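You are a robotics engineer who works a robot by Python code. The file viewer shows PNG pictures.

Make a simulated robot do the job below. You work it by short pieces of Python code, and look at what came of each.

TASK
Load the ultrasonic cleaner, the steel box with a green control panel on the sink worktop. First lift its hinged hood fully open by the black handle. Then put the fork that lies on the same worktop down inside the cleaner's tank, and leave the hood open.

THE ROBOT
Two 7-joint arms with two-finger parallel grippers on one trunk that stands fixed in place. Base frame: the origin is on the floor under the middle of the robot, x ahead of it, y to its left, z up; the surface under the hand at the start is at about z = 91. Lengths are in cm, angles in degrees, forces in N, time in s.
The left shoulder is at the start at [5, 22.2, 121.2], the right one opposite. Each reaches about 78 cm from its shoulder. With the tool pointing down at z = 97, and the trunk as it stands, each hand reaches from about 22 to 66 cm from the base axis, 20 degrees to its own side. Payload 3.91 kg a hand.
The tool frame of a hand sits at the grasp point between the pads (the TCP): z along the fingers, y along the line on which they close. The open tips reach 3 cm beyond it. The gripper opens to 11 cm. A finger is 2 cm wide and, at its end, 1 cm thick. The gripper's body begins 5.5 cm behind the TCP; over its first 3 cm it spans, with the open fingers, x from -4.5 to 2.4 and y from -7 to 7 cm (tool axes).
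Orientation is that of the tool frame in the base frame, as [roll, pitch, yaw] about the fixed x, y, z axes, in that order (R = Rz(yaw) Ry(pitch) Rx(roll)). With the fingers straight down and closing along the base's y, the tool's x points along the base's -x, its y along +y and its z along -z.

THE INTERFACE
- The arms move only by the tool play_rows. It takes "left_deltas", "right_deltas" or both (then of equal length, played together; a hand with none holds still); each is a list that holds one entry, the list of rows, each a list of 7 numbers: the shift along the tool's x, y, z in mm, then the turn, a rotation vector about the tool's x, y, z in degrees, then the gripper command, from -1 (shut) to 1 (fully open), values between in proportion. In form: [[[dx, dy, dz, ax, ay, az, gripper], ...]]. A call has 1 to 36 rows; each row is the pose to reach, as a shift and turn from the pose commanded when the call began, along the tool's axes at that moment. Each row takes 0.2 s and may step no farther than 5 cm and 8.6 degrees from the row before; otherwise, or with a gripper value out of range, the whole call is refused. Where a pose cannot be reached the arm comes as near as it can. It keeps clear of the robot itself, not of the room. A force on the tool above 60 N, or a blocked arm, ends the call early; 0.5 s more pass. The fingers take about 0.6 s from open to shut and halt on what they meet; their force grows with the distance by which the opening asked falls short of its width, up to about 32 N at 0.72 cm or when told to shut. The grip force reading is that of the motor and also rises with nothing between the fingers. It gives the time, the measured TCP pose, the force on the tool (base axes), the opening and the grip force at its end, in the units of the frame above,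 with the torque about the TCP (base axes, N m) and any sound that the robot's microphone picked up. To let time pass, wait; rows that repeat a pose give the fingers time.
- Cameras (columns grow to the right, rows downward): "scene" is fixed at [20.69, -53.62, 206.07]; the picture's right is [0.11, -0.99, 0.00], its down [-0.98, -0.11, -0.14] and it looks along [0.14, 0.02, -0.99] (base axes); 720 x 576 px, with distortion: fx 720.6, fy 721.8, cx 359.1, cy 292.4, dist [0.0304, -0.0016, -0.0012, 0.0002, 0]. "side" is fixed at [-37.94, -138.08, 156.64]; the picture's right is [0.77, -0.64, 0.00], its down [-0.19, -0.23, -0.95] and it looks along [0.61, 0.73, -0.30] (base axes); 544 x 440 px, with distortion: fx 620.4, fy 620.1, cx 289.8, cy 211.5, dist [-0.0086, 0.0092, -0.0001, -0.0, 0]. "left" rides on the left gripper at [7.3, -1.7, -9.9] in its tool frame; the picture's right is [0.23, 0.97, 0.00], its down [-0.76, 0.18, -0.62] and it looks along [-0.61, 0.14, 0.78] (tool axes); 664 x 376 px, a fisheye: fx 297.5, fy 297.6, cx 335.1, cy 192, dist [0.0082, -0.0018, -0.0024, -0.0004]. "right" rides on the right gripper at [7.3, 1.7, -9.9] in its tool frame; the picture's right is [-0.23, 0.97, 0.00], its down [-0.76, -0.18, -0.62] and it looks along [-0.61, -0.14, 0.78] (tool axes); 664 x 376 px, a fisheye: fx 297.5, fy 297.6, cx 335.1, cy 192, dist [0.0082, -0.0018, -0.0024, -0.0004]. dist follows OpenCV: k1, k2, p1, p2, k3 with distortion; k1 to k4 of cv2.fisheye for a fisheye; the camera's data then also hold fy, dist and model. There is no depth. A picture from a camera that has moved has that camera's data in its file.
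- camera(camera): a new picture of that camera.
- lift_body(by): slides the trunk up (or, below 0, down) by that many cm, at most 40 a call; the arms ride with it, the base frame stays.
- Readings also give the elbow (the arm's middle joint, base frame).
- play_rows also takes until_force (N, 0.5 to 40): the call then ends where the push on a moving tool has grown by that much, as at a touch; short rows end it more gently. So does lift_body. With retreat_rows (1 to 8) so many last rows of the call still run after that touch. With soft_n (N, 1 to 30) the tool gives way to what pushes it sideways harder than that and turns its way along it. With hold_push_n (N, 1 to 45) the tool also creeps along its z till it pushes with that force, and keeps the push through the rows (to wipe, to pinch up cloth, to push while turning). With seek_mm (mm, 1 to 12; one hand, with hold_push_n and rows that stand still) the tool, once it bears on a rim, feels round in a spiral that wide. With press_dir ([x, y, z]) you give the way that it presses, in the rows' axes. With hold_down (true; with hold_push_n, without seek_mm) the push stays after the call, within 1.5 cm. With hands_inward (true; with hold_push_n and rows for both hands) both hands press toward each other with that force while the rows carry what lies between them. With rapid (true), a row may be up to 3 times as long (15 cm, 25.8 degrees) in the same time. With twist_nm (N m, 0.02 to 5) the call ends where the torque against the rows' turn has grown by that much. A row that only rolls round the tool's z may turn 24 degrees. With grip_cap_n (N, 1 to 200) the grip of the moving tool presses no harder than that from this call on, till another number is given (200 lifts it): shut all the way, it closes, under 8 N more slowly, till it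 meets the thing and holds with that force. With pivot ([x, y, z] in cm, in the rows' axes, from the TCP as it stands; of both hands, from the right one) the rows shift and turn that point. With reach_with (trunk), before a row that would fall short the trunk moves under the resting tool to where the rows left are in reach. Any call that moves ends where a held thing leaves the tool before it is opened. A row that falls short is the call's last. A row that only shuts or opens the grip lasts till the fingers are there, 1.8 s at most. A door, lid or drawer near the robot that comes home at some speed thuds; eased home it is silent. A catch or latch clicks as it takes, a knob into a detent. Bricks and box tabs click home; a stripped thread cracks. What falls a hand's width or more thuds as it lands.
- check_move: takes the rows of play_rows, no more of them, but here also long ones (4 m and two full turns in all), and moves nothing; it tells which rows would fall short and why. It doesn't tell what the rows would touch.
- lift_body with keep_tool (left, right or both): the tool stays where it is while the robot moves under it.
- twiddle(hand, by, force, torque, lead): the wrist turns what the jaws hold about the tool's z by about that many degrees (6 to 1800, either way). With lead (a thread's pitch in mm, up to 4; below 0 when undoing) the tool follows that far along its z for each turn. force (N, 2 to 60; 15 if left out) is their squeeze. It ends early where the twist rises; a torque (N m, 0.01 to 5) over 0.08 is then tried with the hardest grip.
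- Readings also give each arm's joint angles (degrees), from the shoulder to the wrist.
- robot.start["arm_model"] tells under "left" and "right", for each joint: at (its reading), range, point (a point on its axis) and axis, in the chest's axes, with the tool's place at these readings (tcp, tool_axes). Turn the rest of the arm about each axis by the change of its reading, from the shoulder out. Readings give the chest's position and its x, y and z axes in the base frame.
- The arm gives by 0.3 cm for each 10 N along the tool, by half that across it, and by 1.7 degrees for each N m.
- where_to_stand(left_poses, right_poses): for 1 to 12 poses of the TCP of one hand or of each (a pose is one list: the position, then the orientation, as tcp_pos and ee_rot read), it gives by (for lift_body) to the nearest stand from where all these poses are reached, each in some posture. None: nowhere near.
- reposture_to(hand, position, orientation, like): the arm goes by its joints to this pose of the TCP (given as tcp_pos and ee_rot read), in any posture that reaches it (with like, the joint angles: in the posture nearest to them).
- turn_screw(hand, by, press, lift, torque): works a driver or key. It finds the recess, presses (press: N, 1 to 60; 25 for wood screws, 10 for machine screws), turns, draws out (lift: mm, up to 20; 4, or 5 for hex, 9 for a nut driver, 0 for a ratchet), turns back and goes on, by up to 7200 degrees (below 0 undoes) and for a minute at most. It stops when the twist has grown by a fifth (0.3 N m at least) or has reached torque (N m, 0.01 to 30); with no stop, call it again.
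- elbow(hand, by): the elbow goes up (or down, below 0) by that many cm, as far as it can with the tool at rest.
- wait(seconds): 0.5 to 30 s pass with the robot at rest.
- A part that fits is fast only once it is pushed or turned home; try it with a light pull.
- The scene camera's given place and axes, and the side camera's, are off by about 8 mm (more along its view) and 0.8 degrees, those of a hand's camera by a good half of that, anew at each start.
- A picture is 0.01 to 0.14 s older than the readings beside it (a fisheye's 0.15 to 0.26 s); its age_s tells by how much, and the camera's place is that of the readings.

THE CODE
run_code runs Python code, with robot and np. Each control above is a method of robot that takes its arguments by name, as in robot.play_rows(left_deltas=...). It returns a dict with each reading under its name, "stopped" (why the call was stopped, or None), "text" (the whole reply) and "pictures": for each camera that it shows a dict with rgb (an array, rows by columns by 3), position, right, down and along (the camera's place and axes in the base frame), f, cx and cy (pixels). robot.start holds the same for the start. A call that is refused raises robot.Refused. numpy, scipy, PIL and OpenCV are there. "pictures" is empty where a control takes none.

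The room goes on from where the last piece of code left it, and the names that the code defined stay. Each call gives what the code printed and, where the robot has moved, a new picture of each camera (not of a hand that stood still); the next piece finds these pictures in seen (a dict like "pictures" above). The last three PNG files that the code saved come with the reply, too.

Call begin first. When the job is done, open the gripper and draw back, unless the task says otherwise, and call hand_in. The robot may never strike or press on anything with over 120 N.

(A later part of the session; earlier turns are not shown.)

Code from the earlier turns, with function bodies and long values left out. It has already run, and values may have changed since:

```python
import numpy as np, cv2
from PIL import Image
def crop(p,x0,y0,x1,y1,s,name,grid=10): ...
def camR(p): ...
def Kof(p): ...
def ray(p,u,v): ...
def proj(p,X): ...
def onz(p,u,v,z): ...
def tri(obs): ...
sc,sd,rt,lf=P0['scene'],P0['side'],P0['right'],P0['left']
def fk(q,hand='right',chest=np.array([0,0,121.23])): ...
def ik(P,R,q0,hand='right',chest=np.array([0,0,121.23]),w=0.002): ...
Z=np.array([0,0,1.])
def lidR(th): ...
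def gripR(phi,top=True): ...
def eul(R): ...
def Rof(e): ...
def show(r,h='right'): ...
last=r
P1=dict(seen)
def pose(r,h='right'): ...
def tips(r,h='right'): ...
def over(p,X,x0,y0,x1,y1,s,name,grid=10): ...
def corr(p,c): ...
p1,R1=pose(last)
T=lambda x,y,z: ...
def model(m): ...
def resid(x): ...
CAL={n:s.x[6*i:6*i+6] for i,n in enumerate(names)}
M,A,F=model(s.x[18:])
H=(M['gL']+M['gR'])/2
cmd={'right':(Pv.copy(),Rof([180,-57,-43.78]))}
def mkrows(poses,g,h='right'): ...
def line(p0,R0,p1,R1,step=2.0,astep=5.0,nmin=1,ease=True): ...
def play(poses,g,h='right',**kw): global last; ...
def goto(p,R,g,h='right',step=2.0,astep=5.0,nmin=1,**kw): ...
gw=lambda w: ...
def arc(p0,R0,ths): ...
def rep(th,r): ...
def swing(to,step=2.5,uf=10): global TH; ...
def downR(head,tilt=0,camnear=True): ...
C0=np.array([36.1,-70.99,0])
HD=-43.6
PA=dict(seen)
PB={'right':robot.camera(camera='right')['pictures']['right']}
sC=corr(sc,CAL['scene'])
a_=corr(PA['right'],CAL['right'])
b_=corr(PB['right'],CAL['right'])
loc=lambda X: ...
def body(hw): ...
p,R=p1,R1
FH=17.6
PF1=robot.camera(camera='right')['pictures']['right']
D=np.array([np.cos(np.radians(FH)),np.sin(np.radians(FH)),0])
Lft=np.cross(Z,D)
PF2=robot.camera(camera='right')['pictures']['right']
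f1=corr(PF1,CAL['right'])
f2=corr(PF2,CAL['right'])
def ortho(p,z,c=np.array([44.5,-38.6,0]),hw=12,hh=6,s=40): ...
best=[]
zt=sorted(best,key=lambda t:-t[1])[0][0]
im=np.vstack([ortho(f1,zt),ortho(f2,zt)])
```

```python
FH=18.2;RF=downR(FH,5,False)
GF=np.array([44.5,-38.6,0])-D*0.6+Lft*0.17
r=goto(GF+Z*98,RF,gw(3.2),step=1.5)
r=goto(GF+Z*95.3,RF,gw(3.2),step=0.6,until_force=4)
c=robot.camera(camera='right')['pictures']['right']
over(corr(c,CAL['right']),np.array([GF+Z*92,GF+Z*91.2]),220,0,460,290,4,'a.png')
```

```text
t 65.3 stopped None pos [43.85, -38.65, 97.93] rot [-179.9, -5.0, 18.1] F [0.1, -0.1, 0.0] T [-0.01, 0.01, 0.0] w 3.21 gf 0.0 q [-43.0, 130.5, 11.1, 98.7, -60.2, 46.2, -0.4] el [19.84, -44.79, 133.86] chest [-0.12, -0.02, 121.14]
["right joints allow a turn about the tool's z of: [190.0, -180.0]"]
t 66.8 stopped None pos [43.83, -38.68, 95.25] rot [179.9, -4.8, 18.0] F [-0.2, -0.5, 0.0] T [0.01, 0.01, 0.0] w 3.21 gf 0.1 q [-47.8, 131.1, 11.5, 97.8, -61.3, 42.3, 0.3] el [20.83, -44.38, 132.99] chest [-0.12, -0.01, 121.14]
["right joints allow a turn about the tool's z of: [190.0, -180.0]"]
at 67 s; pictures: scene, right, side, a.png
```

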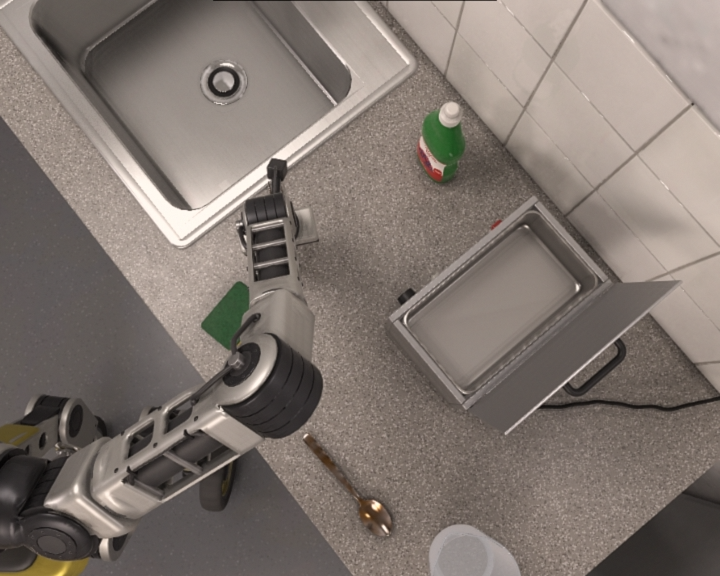

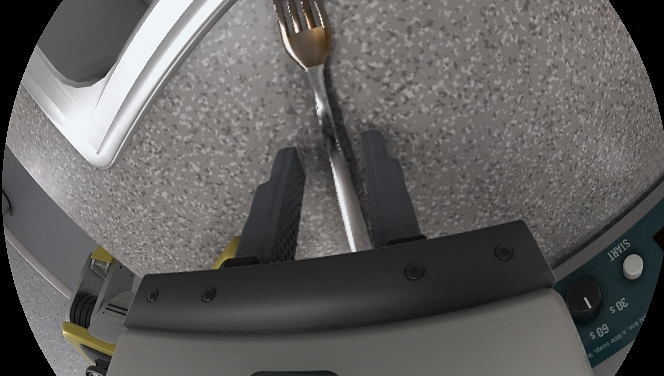

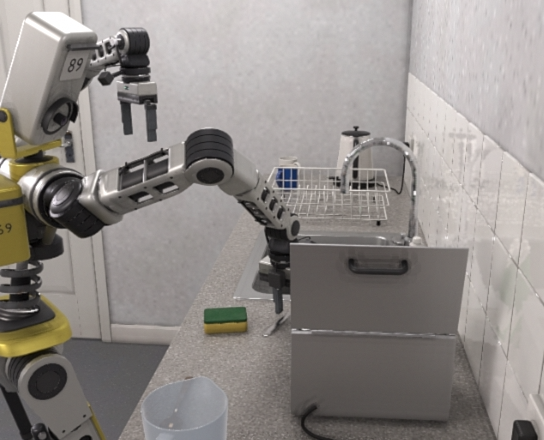

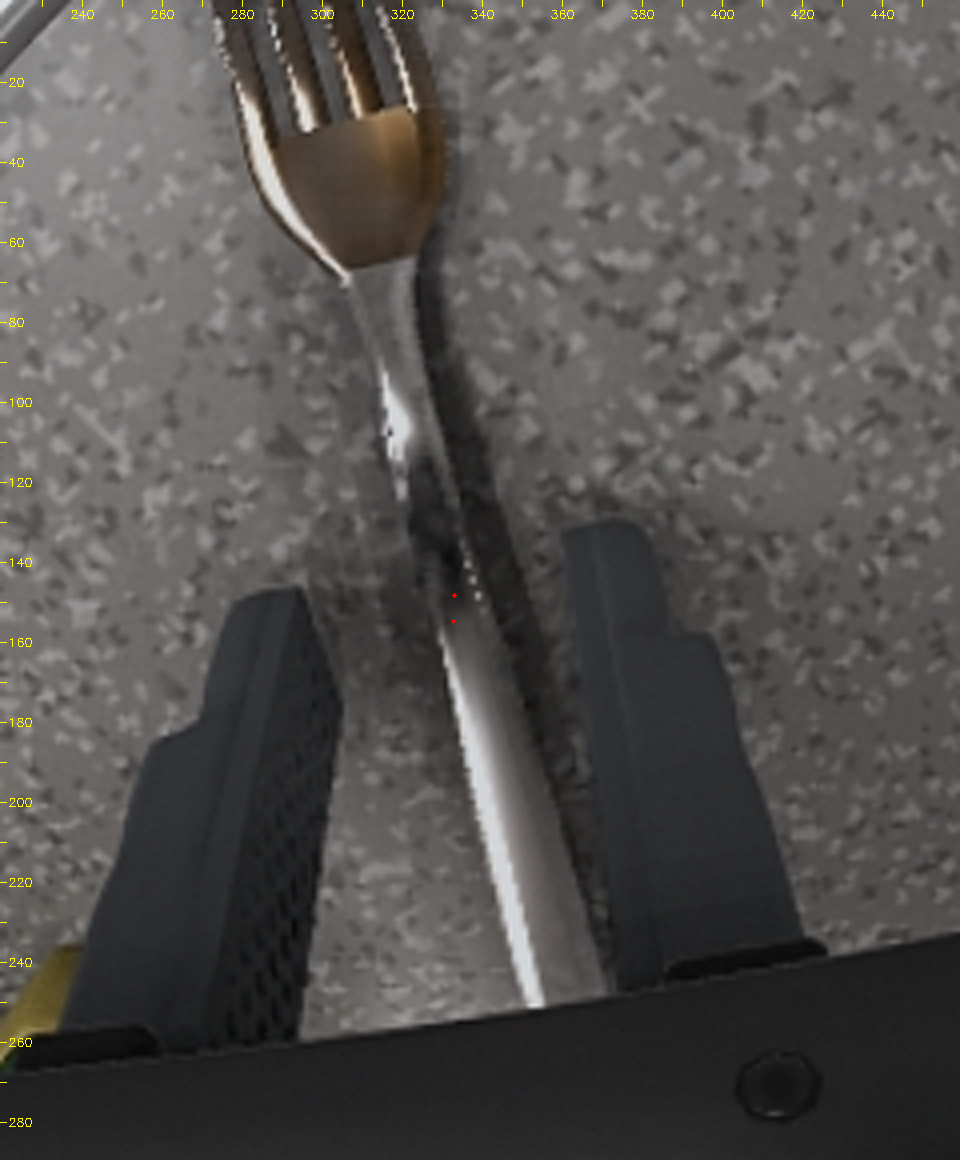

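```python
r=goto(GF+Z*93.6,RF,gw(3.2),step=0.12,until_force=3.5)
ztouch=r['right_tcp_pos'][2]
if r['stopped']:
    r=goto(GF+Z*(ztouch+0.25),RF,gw(3.2),step=0.15,nmin=3)
    r=play([cmd['right']]*3,[gw(2.4),gw(1.7),gw(1.5)])
    r=play([cmd['right']]*5,-1,grip_cap_n=20)
```

```text
t 70.0 stopped stopped in row 13 (right hand): the force on the tool changed by as much as was asked; the commanded pose now lies on the row's line, as far along as the tool got pos [43.84, -38.7, 94.17] rot [180.0, -5.0, 18.2] F [0.0, -0.9, -0.1] T [-0.04, -0.01, 0.0] w 3.21 gf 0.2 q [-50.0, 131.4, 11.8, 97.2, -61.6, 40.8, 0.5] el [21.58, -44.33, 132.55] chest [-0.14, -0.0, 121.14]
["right joints allow a turn about the tool's z of: [190.0, -180.0]", "stopped in row 13 (right hand): the force on the tool changed by as much as was asked; the commanded pose now lies on the row's line, as far along as the tool got"]
t 70.8 stopped None pos [43.8, -38.48, 94.37] rot [180.0, -5.0, 18.1] F [0.5, -0.6, 0.3] T [-0.03, 0.0, -0.02] w 3.21 gf 0.1 q [-49.6, 131.4, 11.7, 97.5, -61.6, 40.9, 0.6] el [21.41, -44.25, 132.59] chest [-0.13, -0.01, 121.14]
["right joints allow a turn about the tool's z of: [190.0, -180.0]"]
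t 71.7 stopped None pos [43.8, -38.48, 94.37] rot [180.0, -5.0, 18.1] F [-0.7, 0.7, -0.9] T [-0.03, -0.05, -0.03] w 1.5 gf 0.1 q [-49.6, 131.4, 11.7, 97.5, -61.6, 40.9, 0.7] el [21.41, -44.25, 132.59] chest [-0.13, -0.01, 121.14]
["right joints allow a turn about the tool's z of: [190.0, -180.0]"]
t 73.3 stopped None pos [43.8, -38.48, 94.37] rot [180.0, -5.0, 18.2] F [-0.5, 0.3, 0.4] T [0.0, -0.03, 0.0] w 0.83 gf 22.9 q [-49.6, 131.4, 11.7, 97.5, -61.6, 40.9, 0.7] el [21.41, -44.25, 132.59] chest [-0.13, -0.01, 121.14]
["right joints allow a turn about the tool's z of: [190.0, -180.0]"]
at 73 s; pictures: scene, right, side
```

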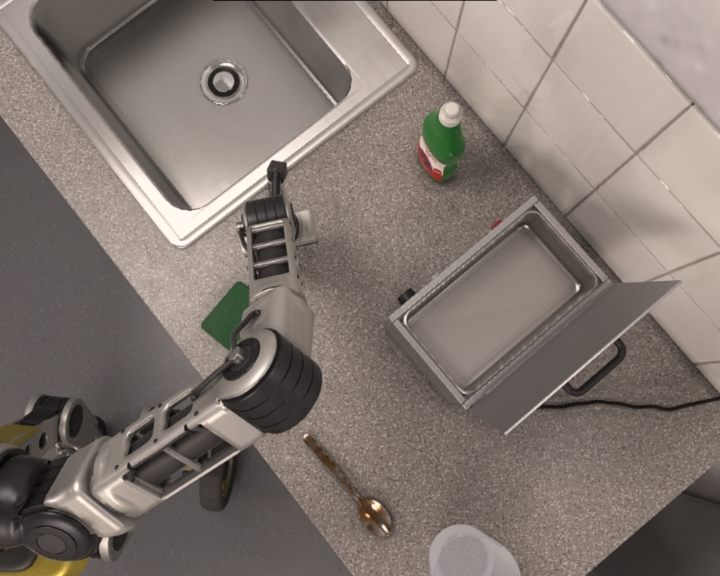

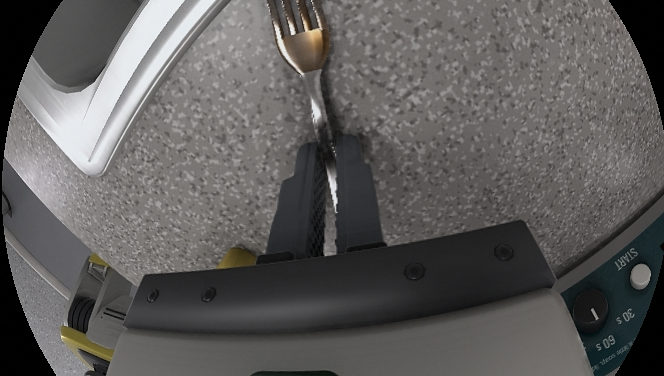

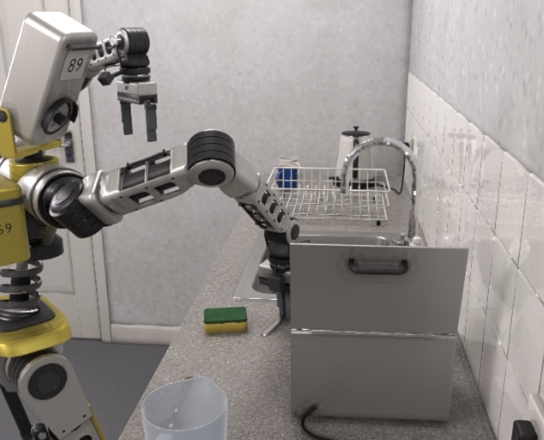

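```python
G0=dict(seen);pg,Rg=pose(last)
r=goto(GF+Z*98.5,RF,-1,step=0.6)
robot.wait(seconds=0.5)
c=robot.camera(camera='right')['pictures']['right']
Image.fromarray(cv2.resize(np.hstack([G0['right']['rgb'][0:260,250:400],c['rgb'][0:260,250:400]]),None,fx=3.5,fy=3.5,interpolation=cv2.INTER_CUBIC)).save('a.png')
crop(robot.camera(camera='side')['pictures']['side'],230,250,330,350,7,'b.png')
```

```text
t 75.1 stopped None pos [43.85, -38.7, 98.39] rot [180.0, -5.0, 18.1] F [-0.8, 0.2, -0.8] T [0.01, 0.0, 0.0] w 0.83 gf 23.0 q [-42.3, 130.7, 11.0, 98.9, -59.9, 46.7, -0.4] el [19.86, -44.6, 134.53] chest [-0.13, -0.01, 121.14]
["right joints allow a turn about the tool's z of: [190.0, -180.0]"]
at 76 s; pictures: scene, right, side, a.png, b.png
```

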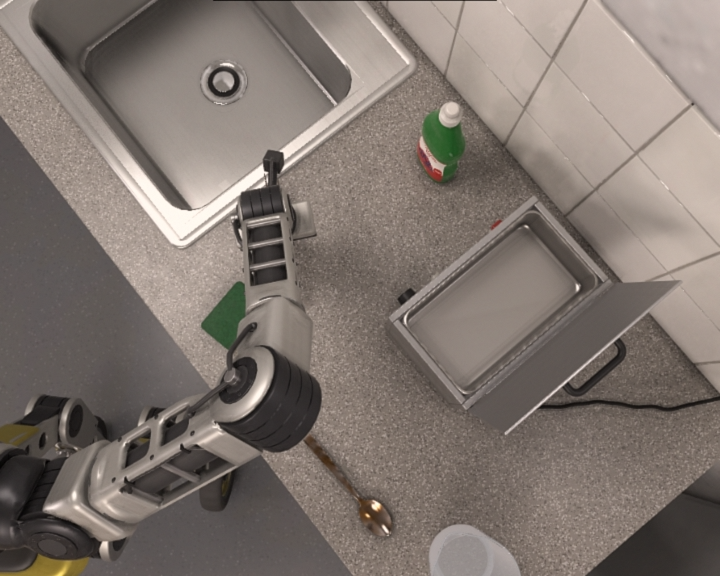

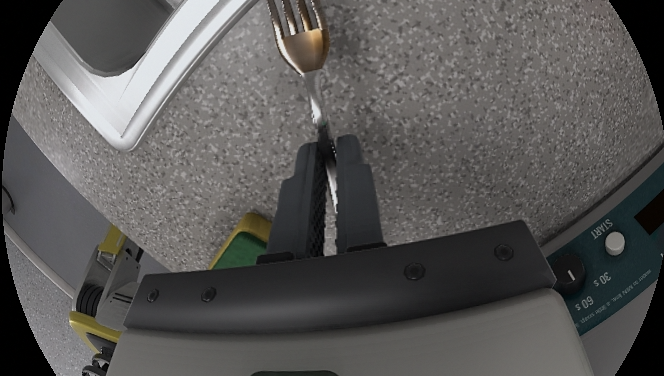

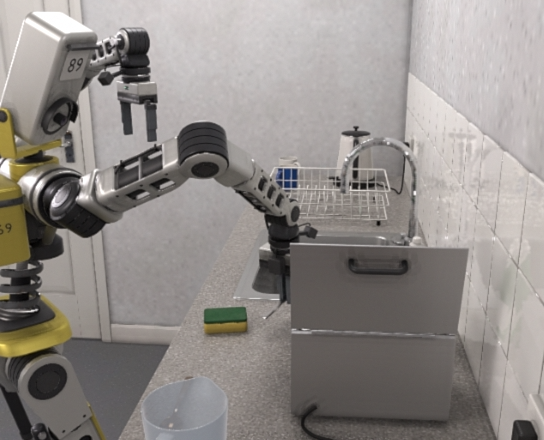

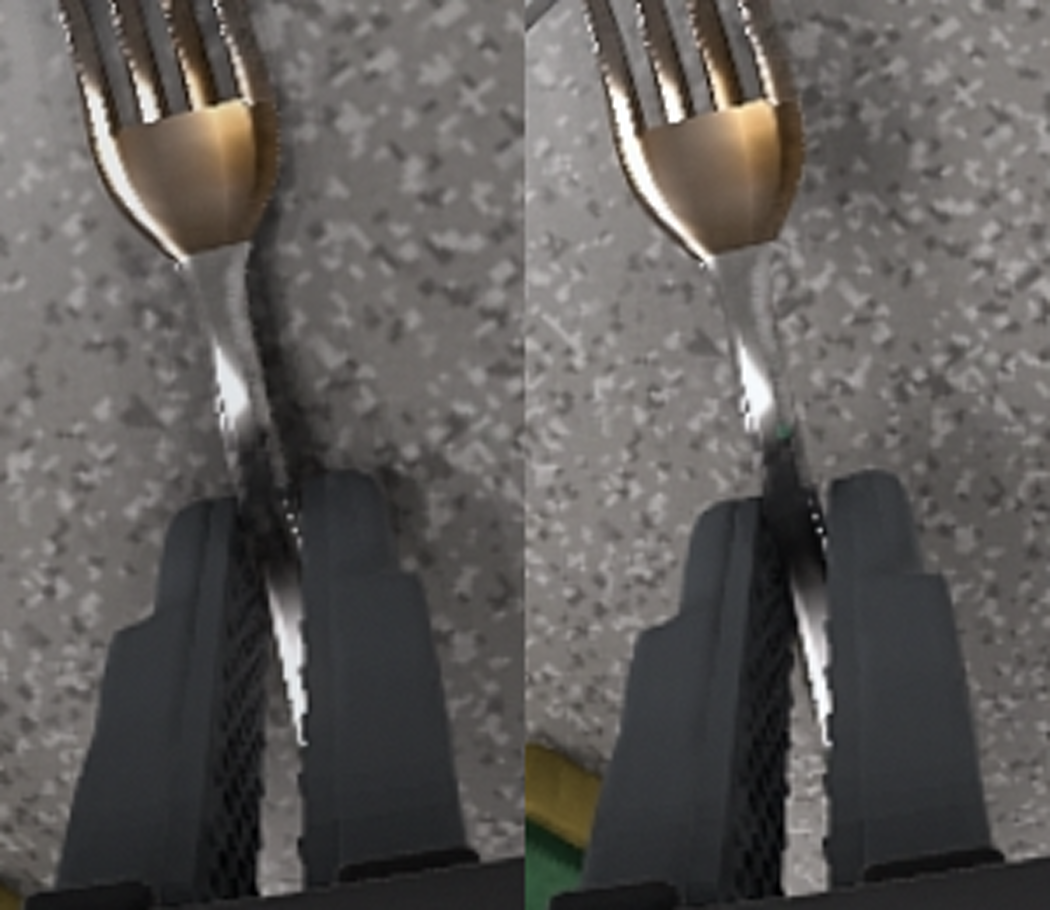

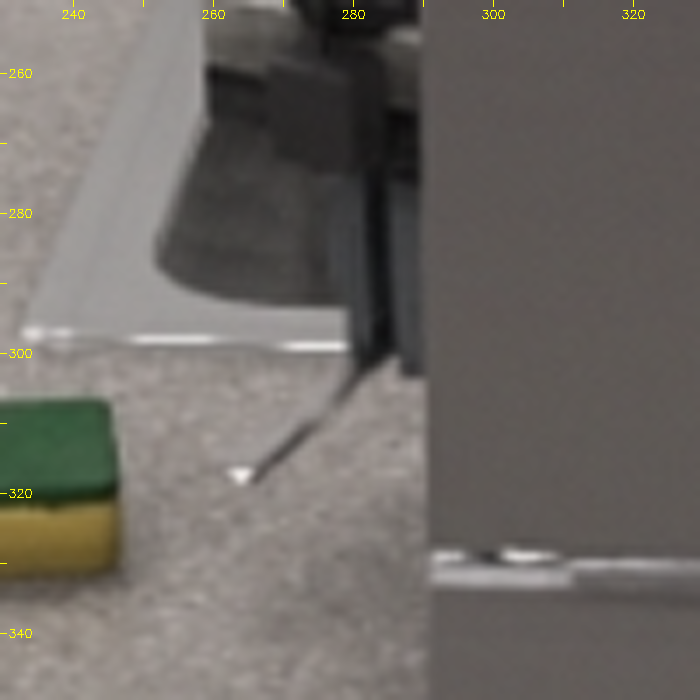

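```python
RT=downR(HD,5,False)
PT=C0-A*0.55+F*0.5
r=goto([42,-40,115],downR(10,5,False),-1,step=1.8)
wp=np.array([39,-54,115.])
path=line(*cmd['right'],wp,RT,1.5,4)+line(wp,RT,PT+Z*114,RT,1.3)
ck=robot.check_move(right_deltas=[mkrows(path,-1)])['text'];print(len(path),ck)
if 'every row' in ck:
    r=play(path,-1)
    c=robot.camera(camera='scene')['pictures']['scene']
    crop(c,370,170,700,450,3,'a.png')
```

```text
t 78.1 stopped None pos [42.01, -39.94, 114.91] rot [-179.9, -5.2, 10.1] F [-0.3, -0.2, 0.4] T [-0.02, -0.03, 0.0] w 0.83 gf 23.1 q [-15.9, 131.8, 8.1, 97.4, -50.7, 70.4, 1.0] el [12.18, -44.34, 140.11] chest [-0.12, -0.01, 121.14]
["right joints allow a turn about the tool's z of: [180.0, -180.0]"]
27 every row is in reach
t 83.8 stopped None pos [36.1, -70.16, 113.93] rot [179.8, -5.0, -43.3] F [0.1, 0.0, -0.6] T [0.02, 0.03, -0.04] w 0.83 gf 23.2 q [-34.4, 120.2, -1.7, 37.8, -44.4, 83.2, -0.5] el [14.88, -48.19, 132.47] chest [-0.11, -0.03, 121.14]
["right joints allow a turn about the tool's z of: [180.0, -170.0]"]
at 84 s; pictures: scene, right, side, a.png
```

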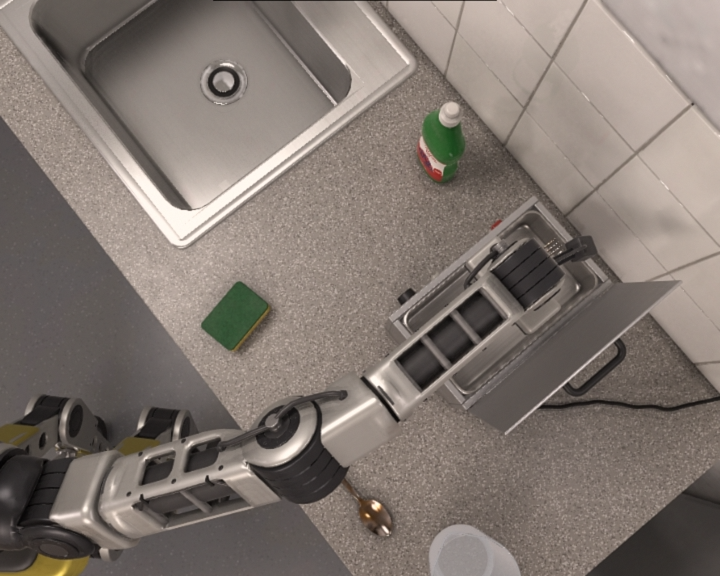

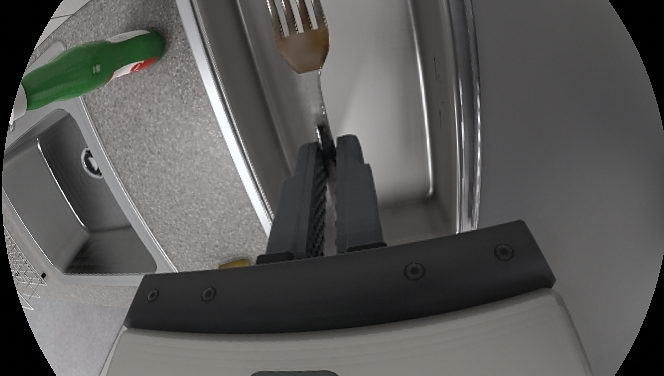

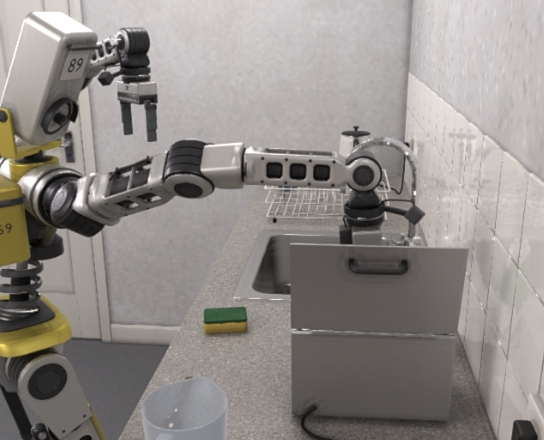

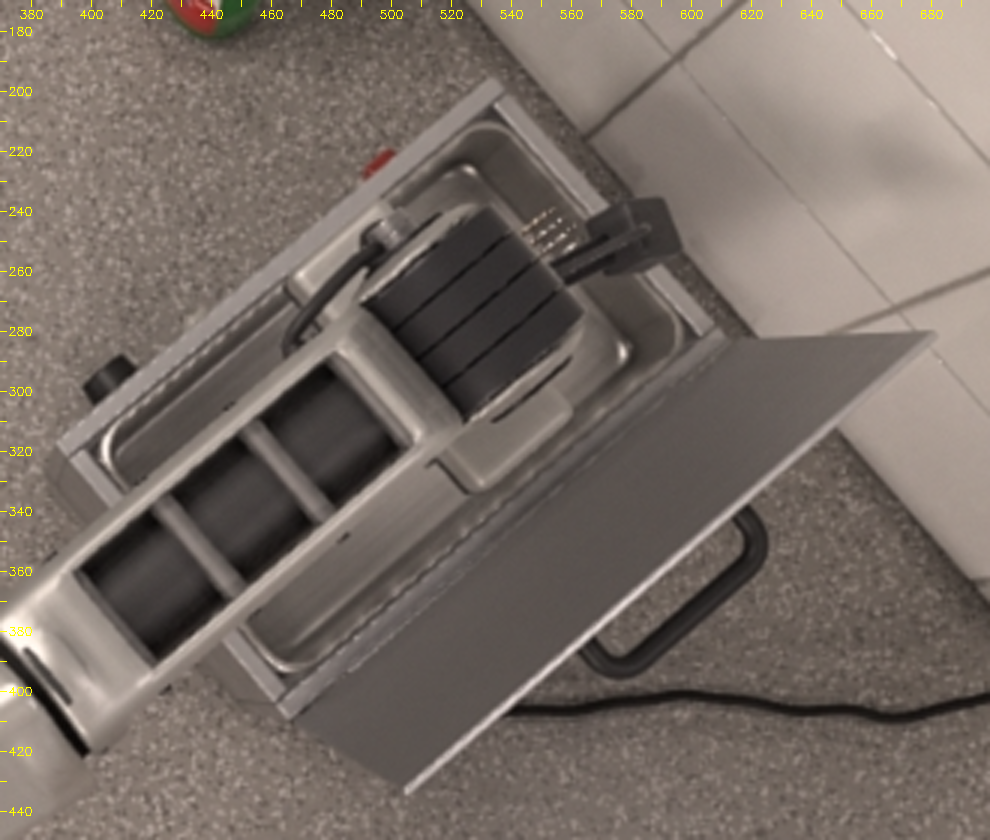

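```python
print('tip',loc(onz(sC,557,242,112)))
r=goto(PT+Z*108,RT,-1,step=0.5,until_force=4)
if not r['stopped']:
    r=play(line(*cmd['right'],PT+Z*103.2,RT,0.15,ease=False),-1,until_force=3.5)
r=robot.wait(seconds=0.6);show(r)
c=robot.camera(camera='scene')['pictures']['scene']
crop(c,370,170,700,450,3,'a.png')
```

```text
tip [  9.85   0.91 112.  ]
t 86.7 stopped None pos [36.13, -70.17, 108.0] rot [179.6, -5.0, -43.3] F [0.7, 0.0, -0.2] T [-0.01, 0.0, 0.01] w 0.83 gf 23.5 q [-37.0, 116.6, -2.2, 43.8, -45.1, 74.8, 1.5] el [14.83, -49.03, 130.27] chest [-0.13, -0.02, 121.14]
["right joints allow a turn about the tool's z of: [180.0, -180.0]"]
t 92.6 stopped stopped in row 27 (right hand): the force on the tool changed by as much as was asked; the commanded pose now lies on the row's line, as far along as the tool got pos [35.96, -70.08, 104.2] rot [179.6, -5.1, -43.3] F [-0.2, -0.6, -0.2] T [-0.03, -0.05, -0.03] w 0.8 gf 23.4 q [-41.1, 114.9, -1.1, 45.7, -44.5, 70.0, 2.0] el [14.64, -49.0, 129.27] chest [-0.13, -0.01, 121.14]
["right joints allow a turn about the tool's z of: [190.0, -180.0]", "stopped in row 27 (right hand): the force on the tool changed by as much as was asked; the commanded pose now lies on the row's line, as far along as the tool got"]
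t 93.2 stopped None pos [35.96, -70.08, 104.2] rot [179.6, -5.1, -43.3] F [-0.7, 1.1, 0.5] T [0.03, 0.01, 0.0] w 0.8 gf 23.4 q [-41.1, 114.9, -1.1, 45.7, -44.5, 70.0, 2.0] el [14.64, -49.0, 129.27] chest [-0.13, -0.01, 121.14]
at 93 s; pictures: scene, right, side, a.png
```

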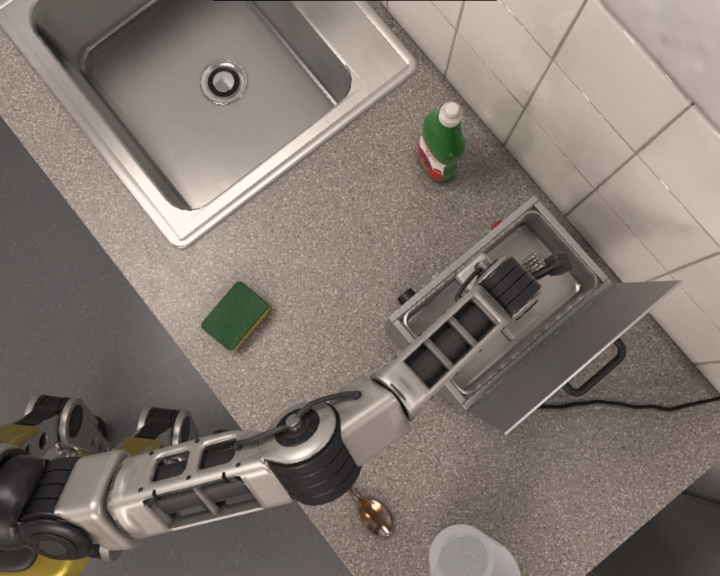

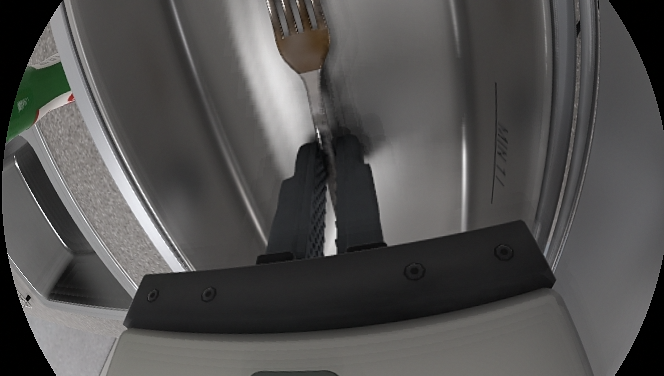

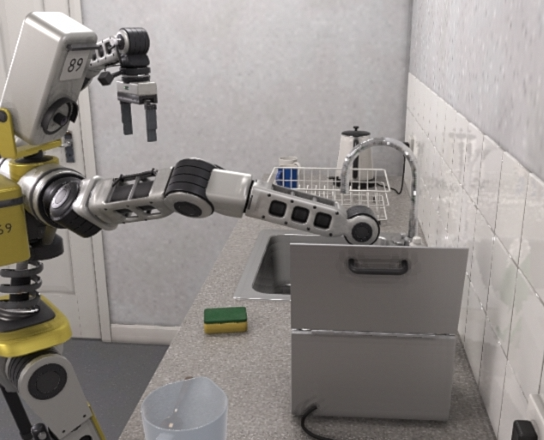

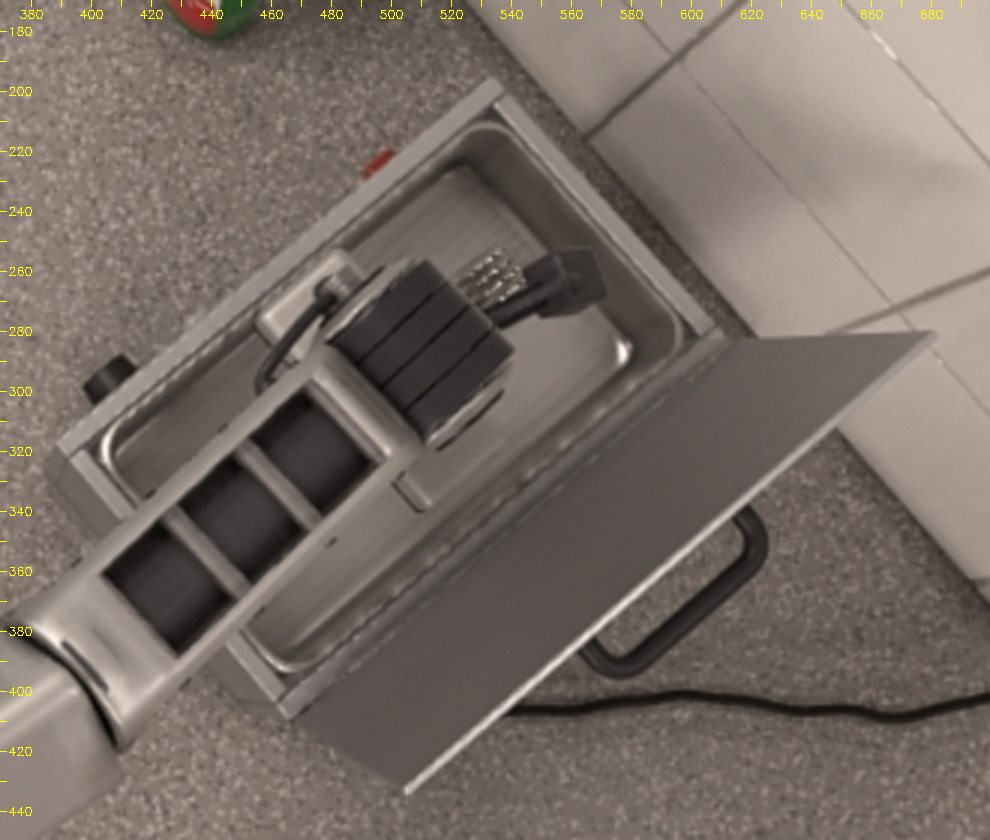

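```python
p,R=cmd['right']
r=play([(p+Z*0.05,R)]*5,[gw(1.1),gw(1.6),gw(2.3),gw(3.0),gw(3.0)])
r=goto(p+Z*4,R,gw(3.0),step=0.6,until_force=5)
if not r['stopped']: r=goto(C0-A*2+F*2+Z*117,downR(HD,20,False),gw(3.0),step=1.3)
```

```text
t 94.3 stopped None pos [36.05, -70.18, 104.34] rot [179.8, -4.7, -43.7] F [-0.3, 0.8, 0.5] T [0.03, 0.0, 0.02] w 3.02 gf 0.0 q [-42.2, 115.0, -0.4, 44.5, -43.8, 70.8, 1.6] el [14.76, -49.0, 129.05] chest [-0.13, -0.01, 121.14]
["right joints allow a turn about the tool's z of: [190.0, -180.0]"]
t 96.3 stopped None pos [35.99, -70.31, 108.18] rot [179.8, -4.7, -43.7] F [-0.1, 0.0, 0.9] T [0.0, -0.01, 0.03] w 3.02 gf 0.1 q [-37.6, 116.9, -1.8, 42.6, -44.3, 75.8, 1.1] el [15.02, -49.11, 130.42] chest [-0.13, -0.01, 121.14]
["right joints allow a turn about the tool's z of: [180.0, -170.0]"]
t 98.1 stopped None pos [36.03, -68.34, 117.19] rot [-179.7, -19.8, -43.8] F [-0.4, -0.7, 0.5] T [0.01, -0.02, 0.01] w 3.02 gf 0.0 q [-2.7, 122.5, -20.7, 65.9, -55.0, 65.4, 13.5] el [7.48, -47.43, 136.17] chest [-0.14, -0.01, 121.14]
["right joints allow a turn about the tool's z of: [190.0, -190.0]"]
at 98 s; pictures: scene, right, side
```

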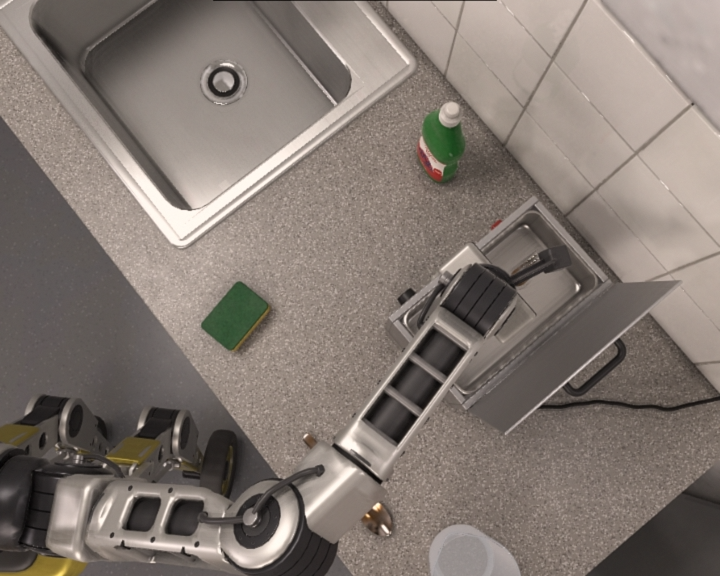

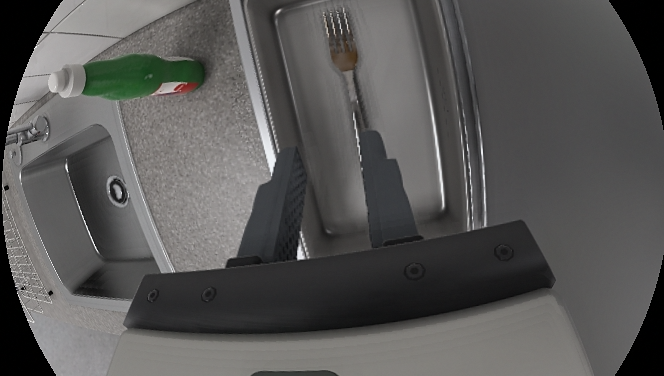

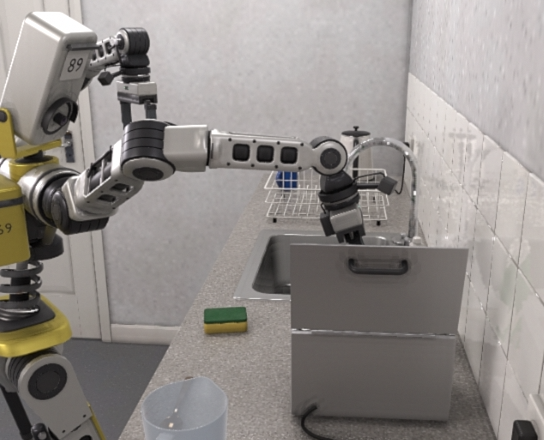

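```python
r=goto([38,-50,124],downR(-20,25,False),gw(3.0),step=2)
r=goto([38,-30,126],downR(10,25,False),1,step=2)
r=robot.wait(seconds=3)
c=robot.camera(camera='scene')['pictures']['scene']
crop(c,370,170,700,450,3,'a.png')
Image.fromarray((c['rgb']*0.5+sc['rgb']*0.5).astype(np.uint8)).save('b.png')
cC=corr(c,CAL['scene'])
X=onz(cC,505,434,123.9);print('hood corner',loc(X),'angle',np.degrees(np.arctan2((X-H)@Z,(X-H)@F)))
```

```text
t 100.7 stopped None pos [38.1, -50.21, 124.16] rot [-179.4, -25.1, -20.5] F [-0.3, 0.1, 1.1] T [-0.03, 0.02, 0.0] w 3.02 gf 0.1 q [14.7, 132.4, -13.8, 98.3, -56.5, 65.0, 19.0] el [1.67, -44.33, 140.46] chest [-0.14, -0.01, 121.17]
["right joints allow a turn about the tool's z of: [160.0, -200.0]"]
t 103.5 stopped None pos [38.16, -30.21, 126.3] rot [-179.9, -24.9, 9.6] F [-0.4, -0.4, 0.0] T [-0.03, 0.0, -0.01] w 10.99 gf 0.1 q [8.3, 134.4, 13.4, 114.2, -48.2, 65.8, 18.1] el [3.9, -43.1, 142.26] chest [0.06, -0.05, 121.04]
["right joints allow a turn about the tool's z of: [160.0, -200.0]"]
hood corner [-13.31 -11.37 123.9 ] angle 100.35698130655294
at 107 s; pictures: scene, right, side, a.png, b.png
```

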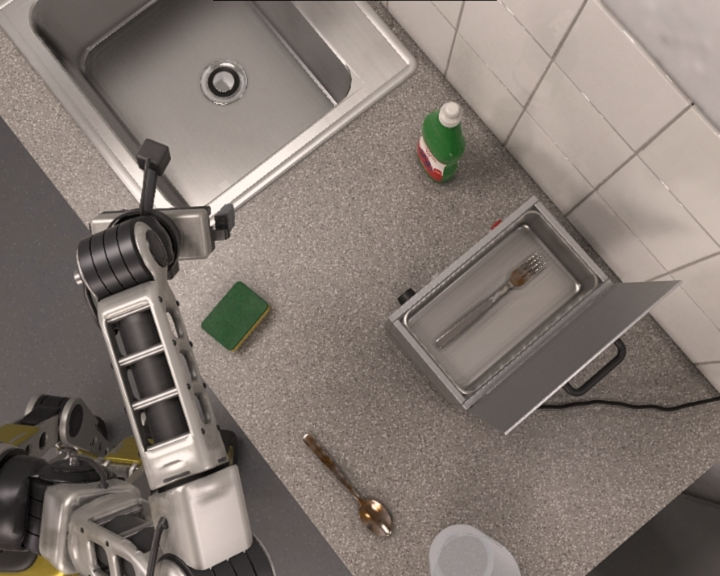

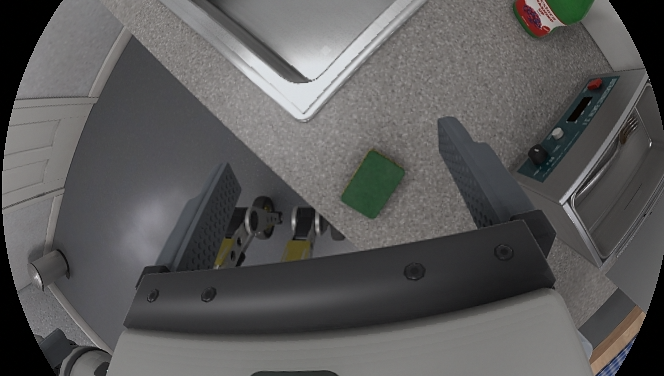

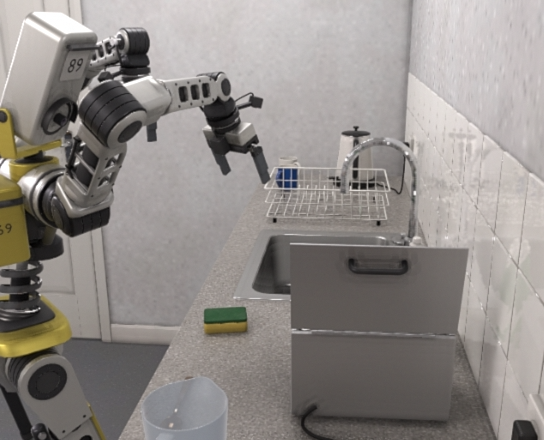

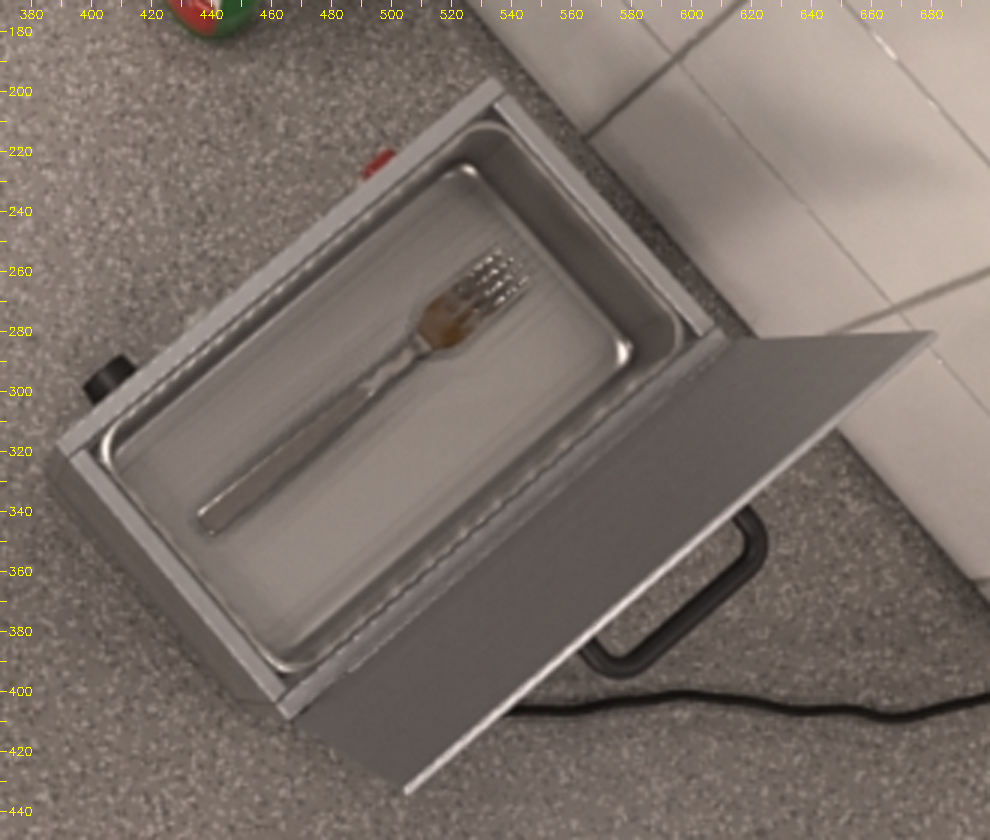

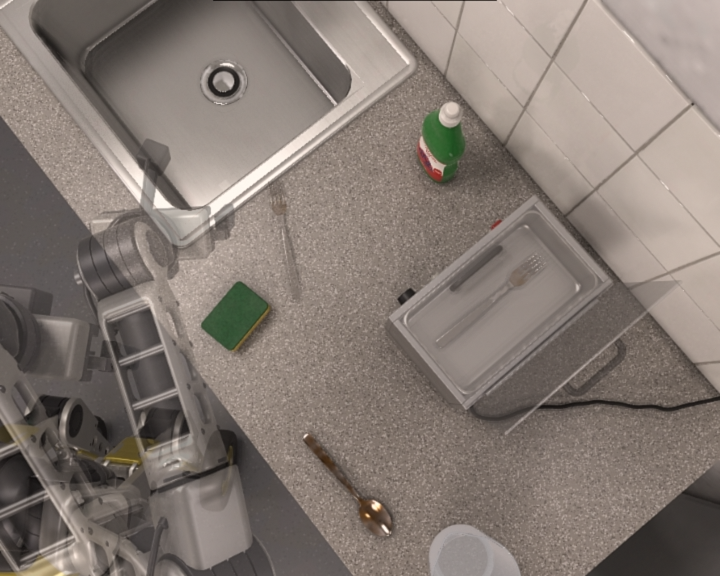

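Request:
hand_in()

```text
Handed in.
```

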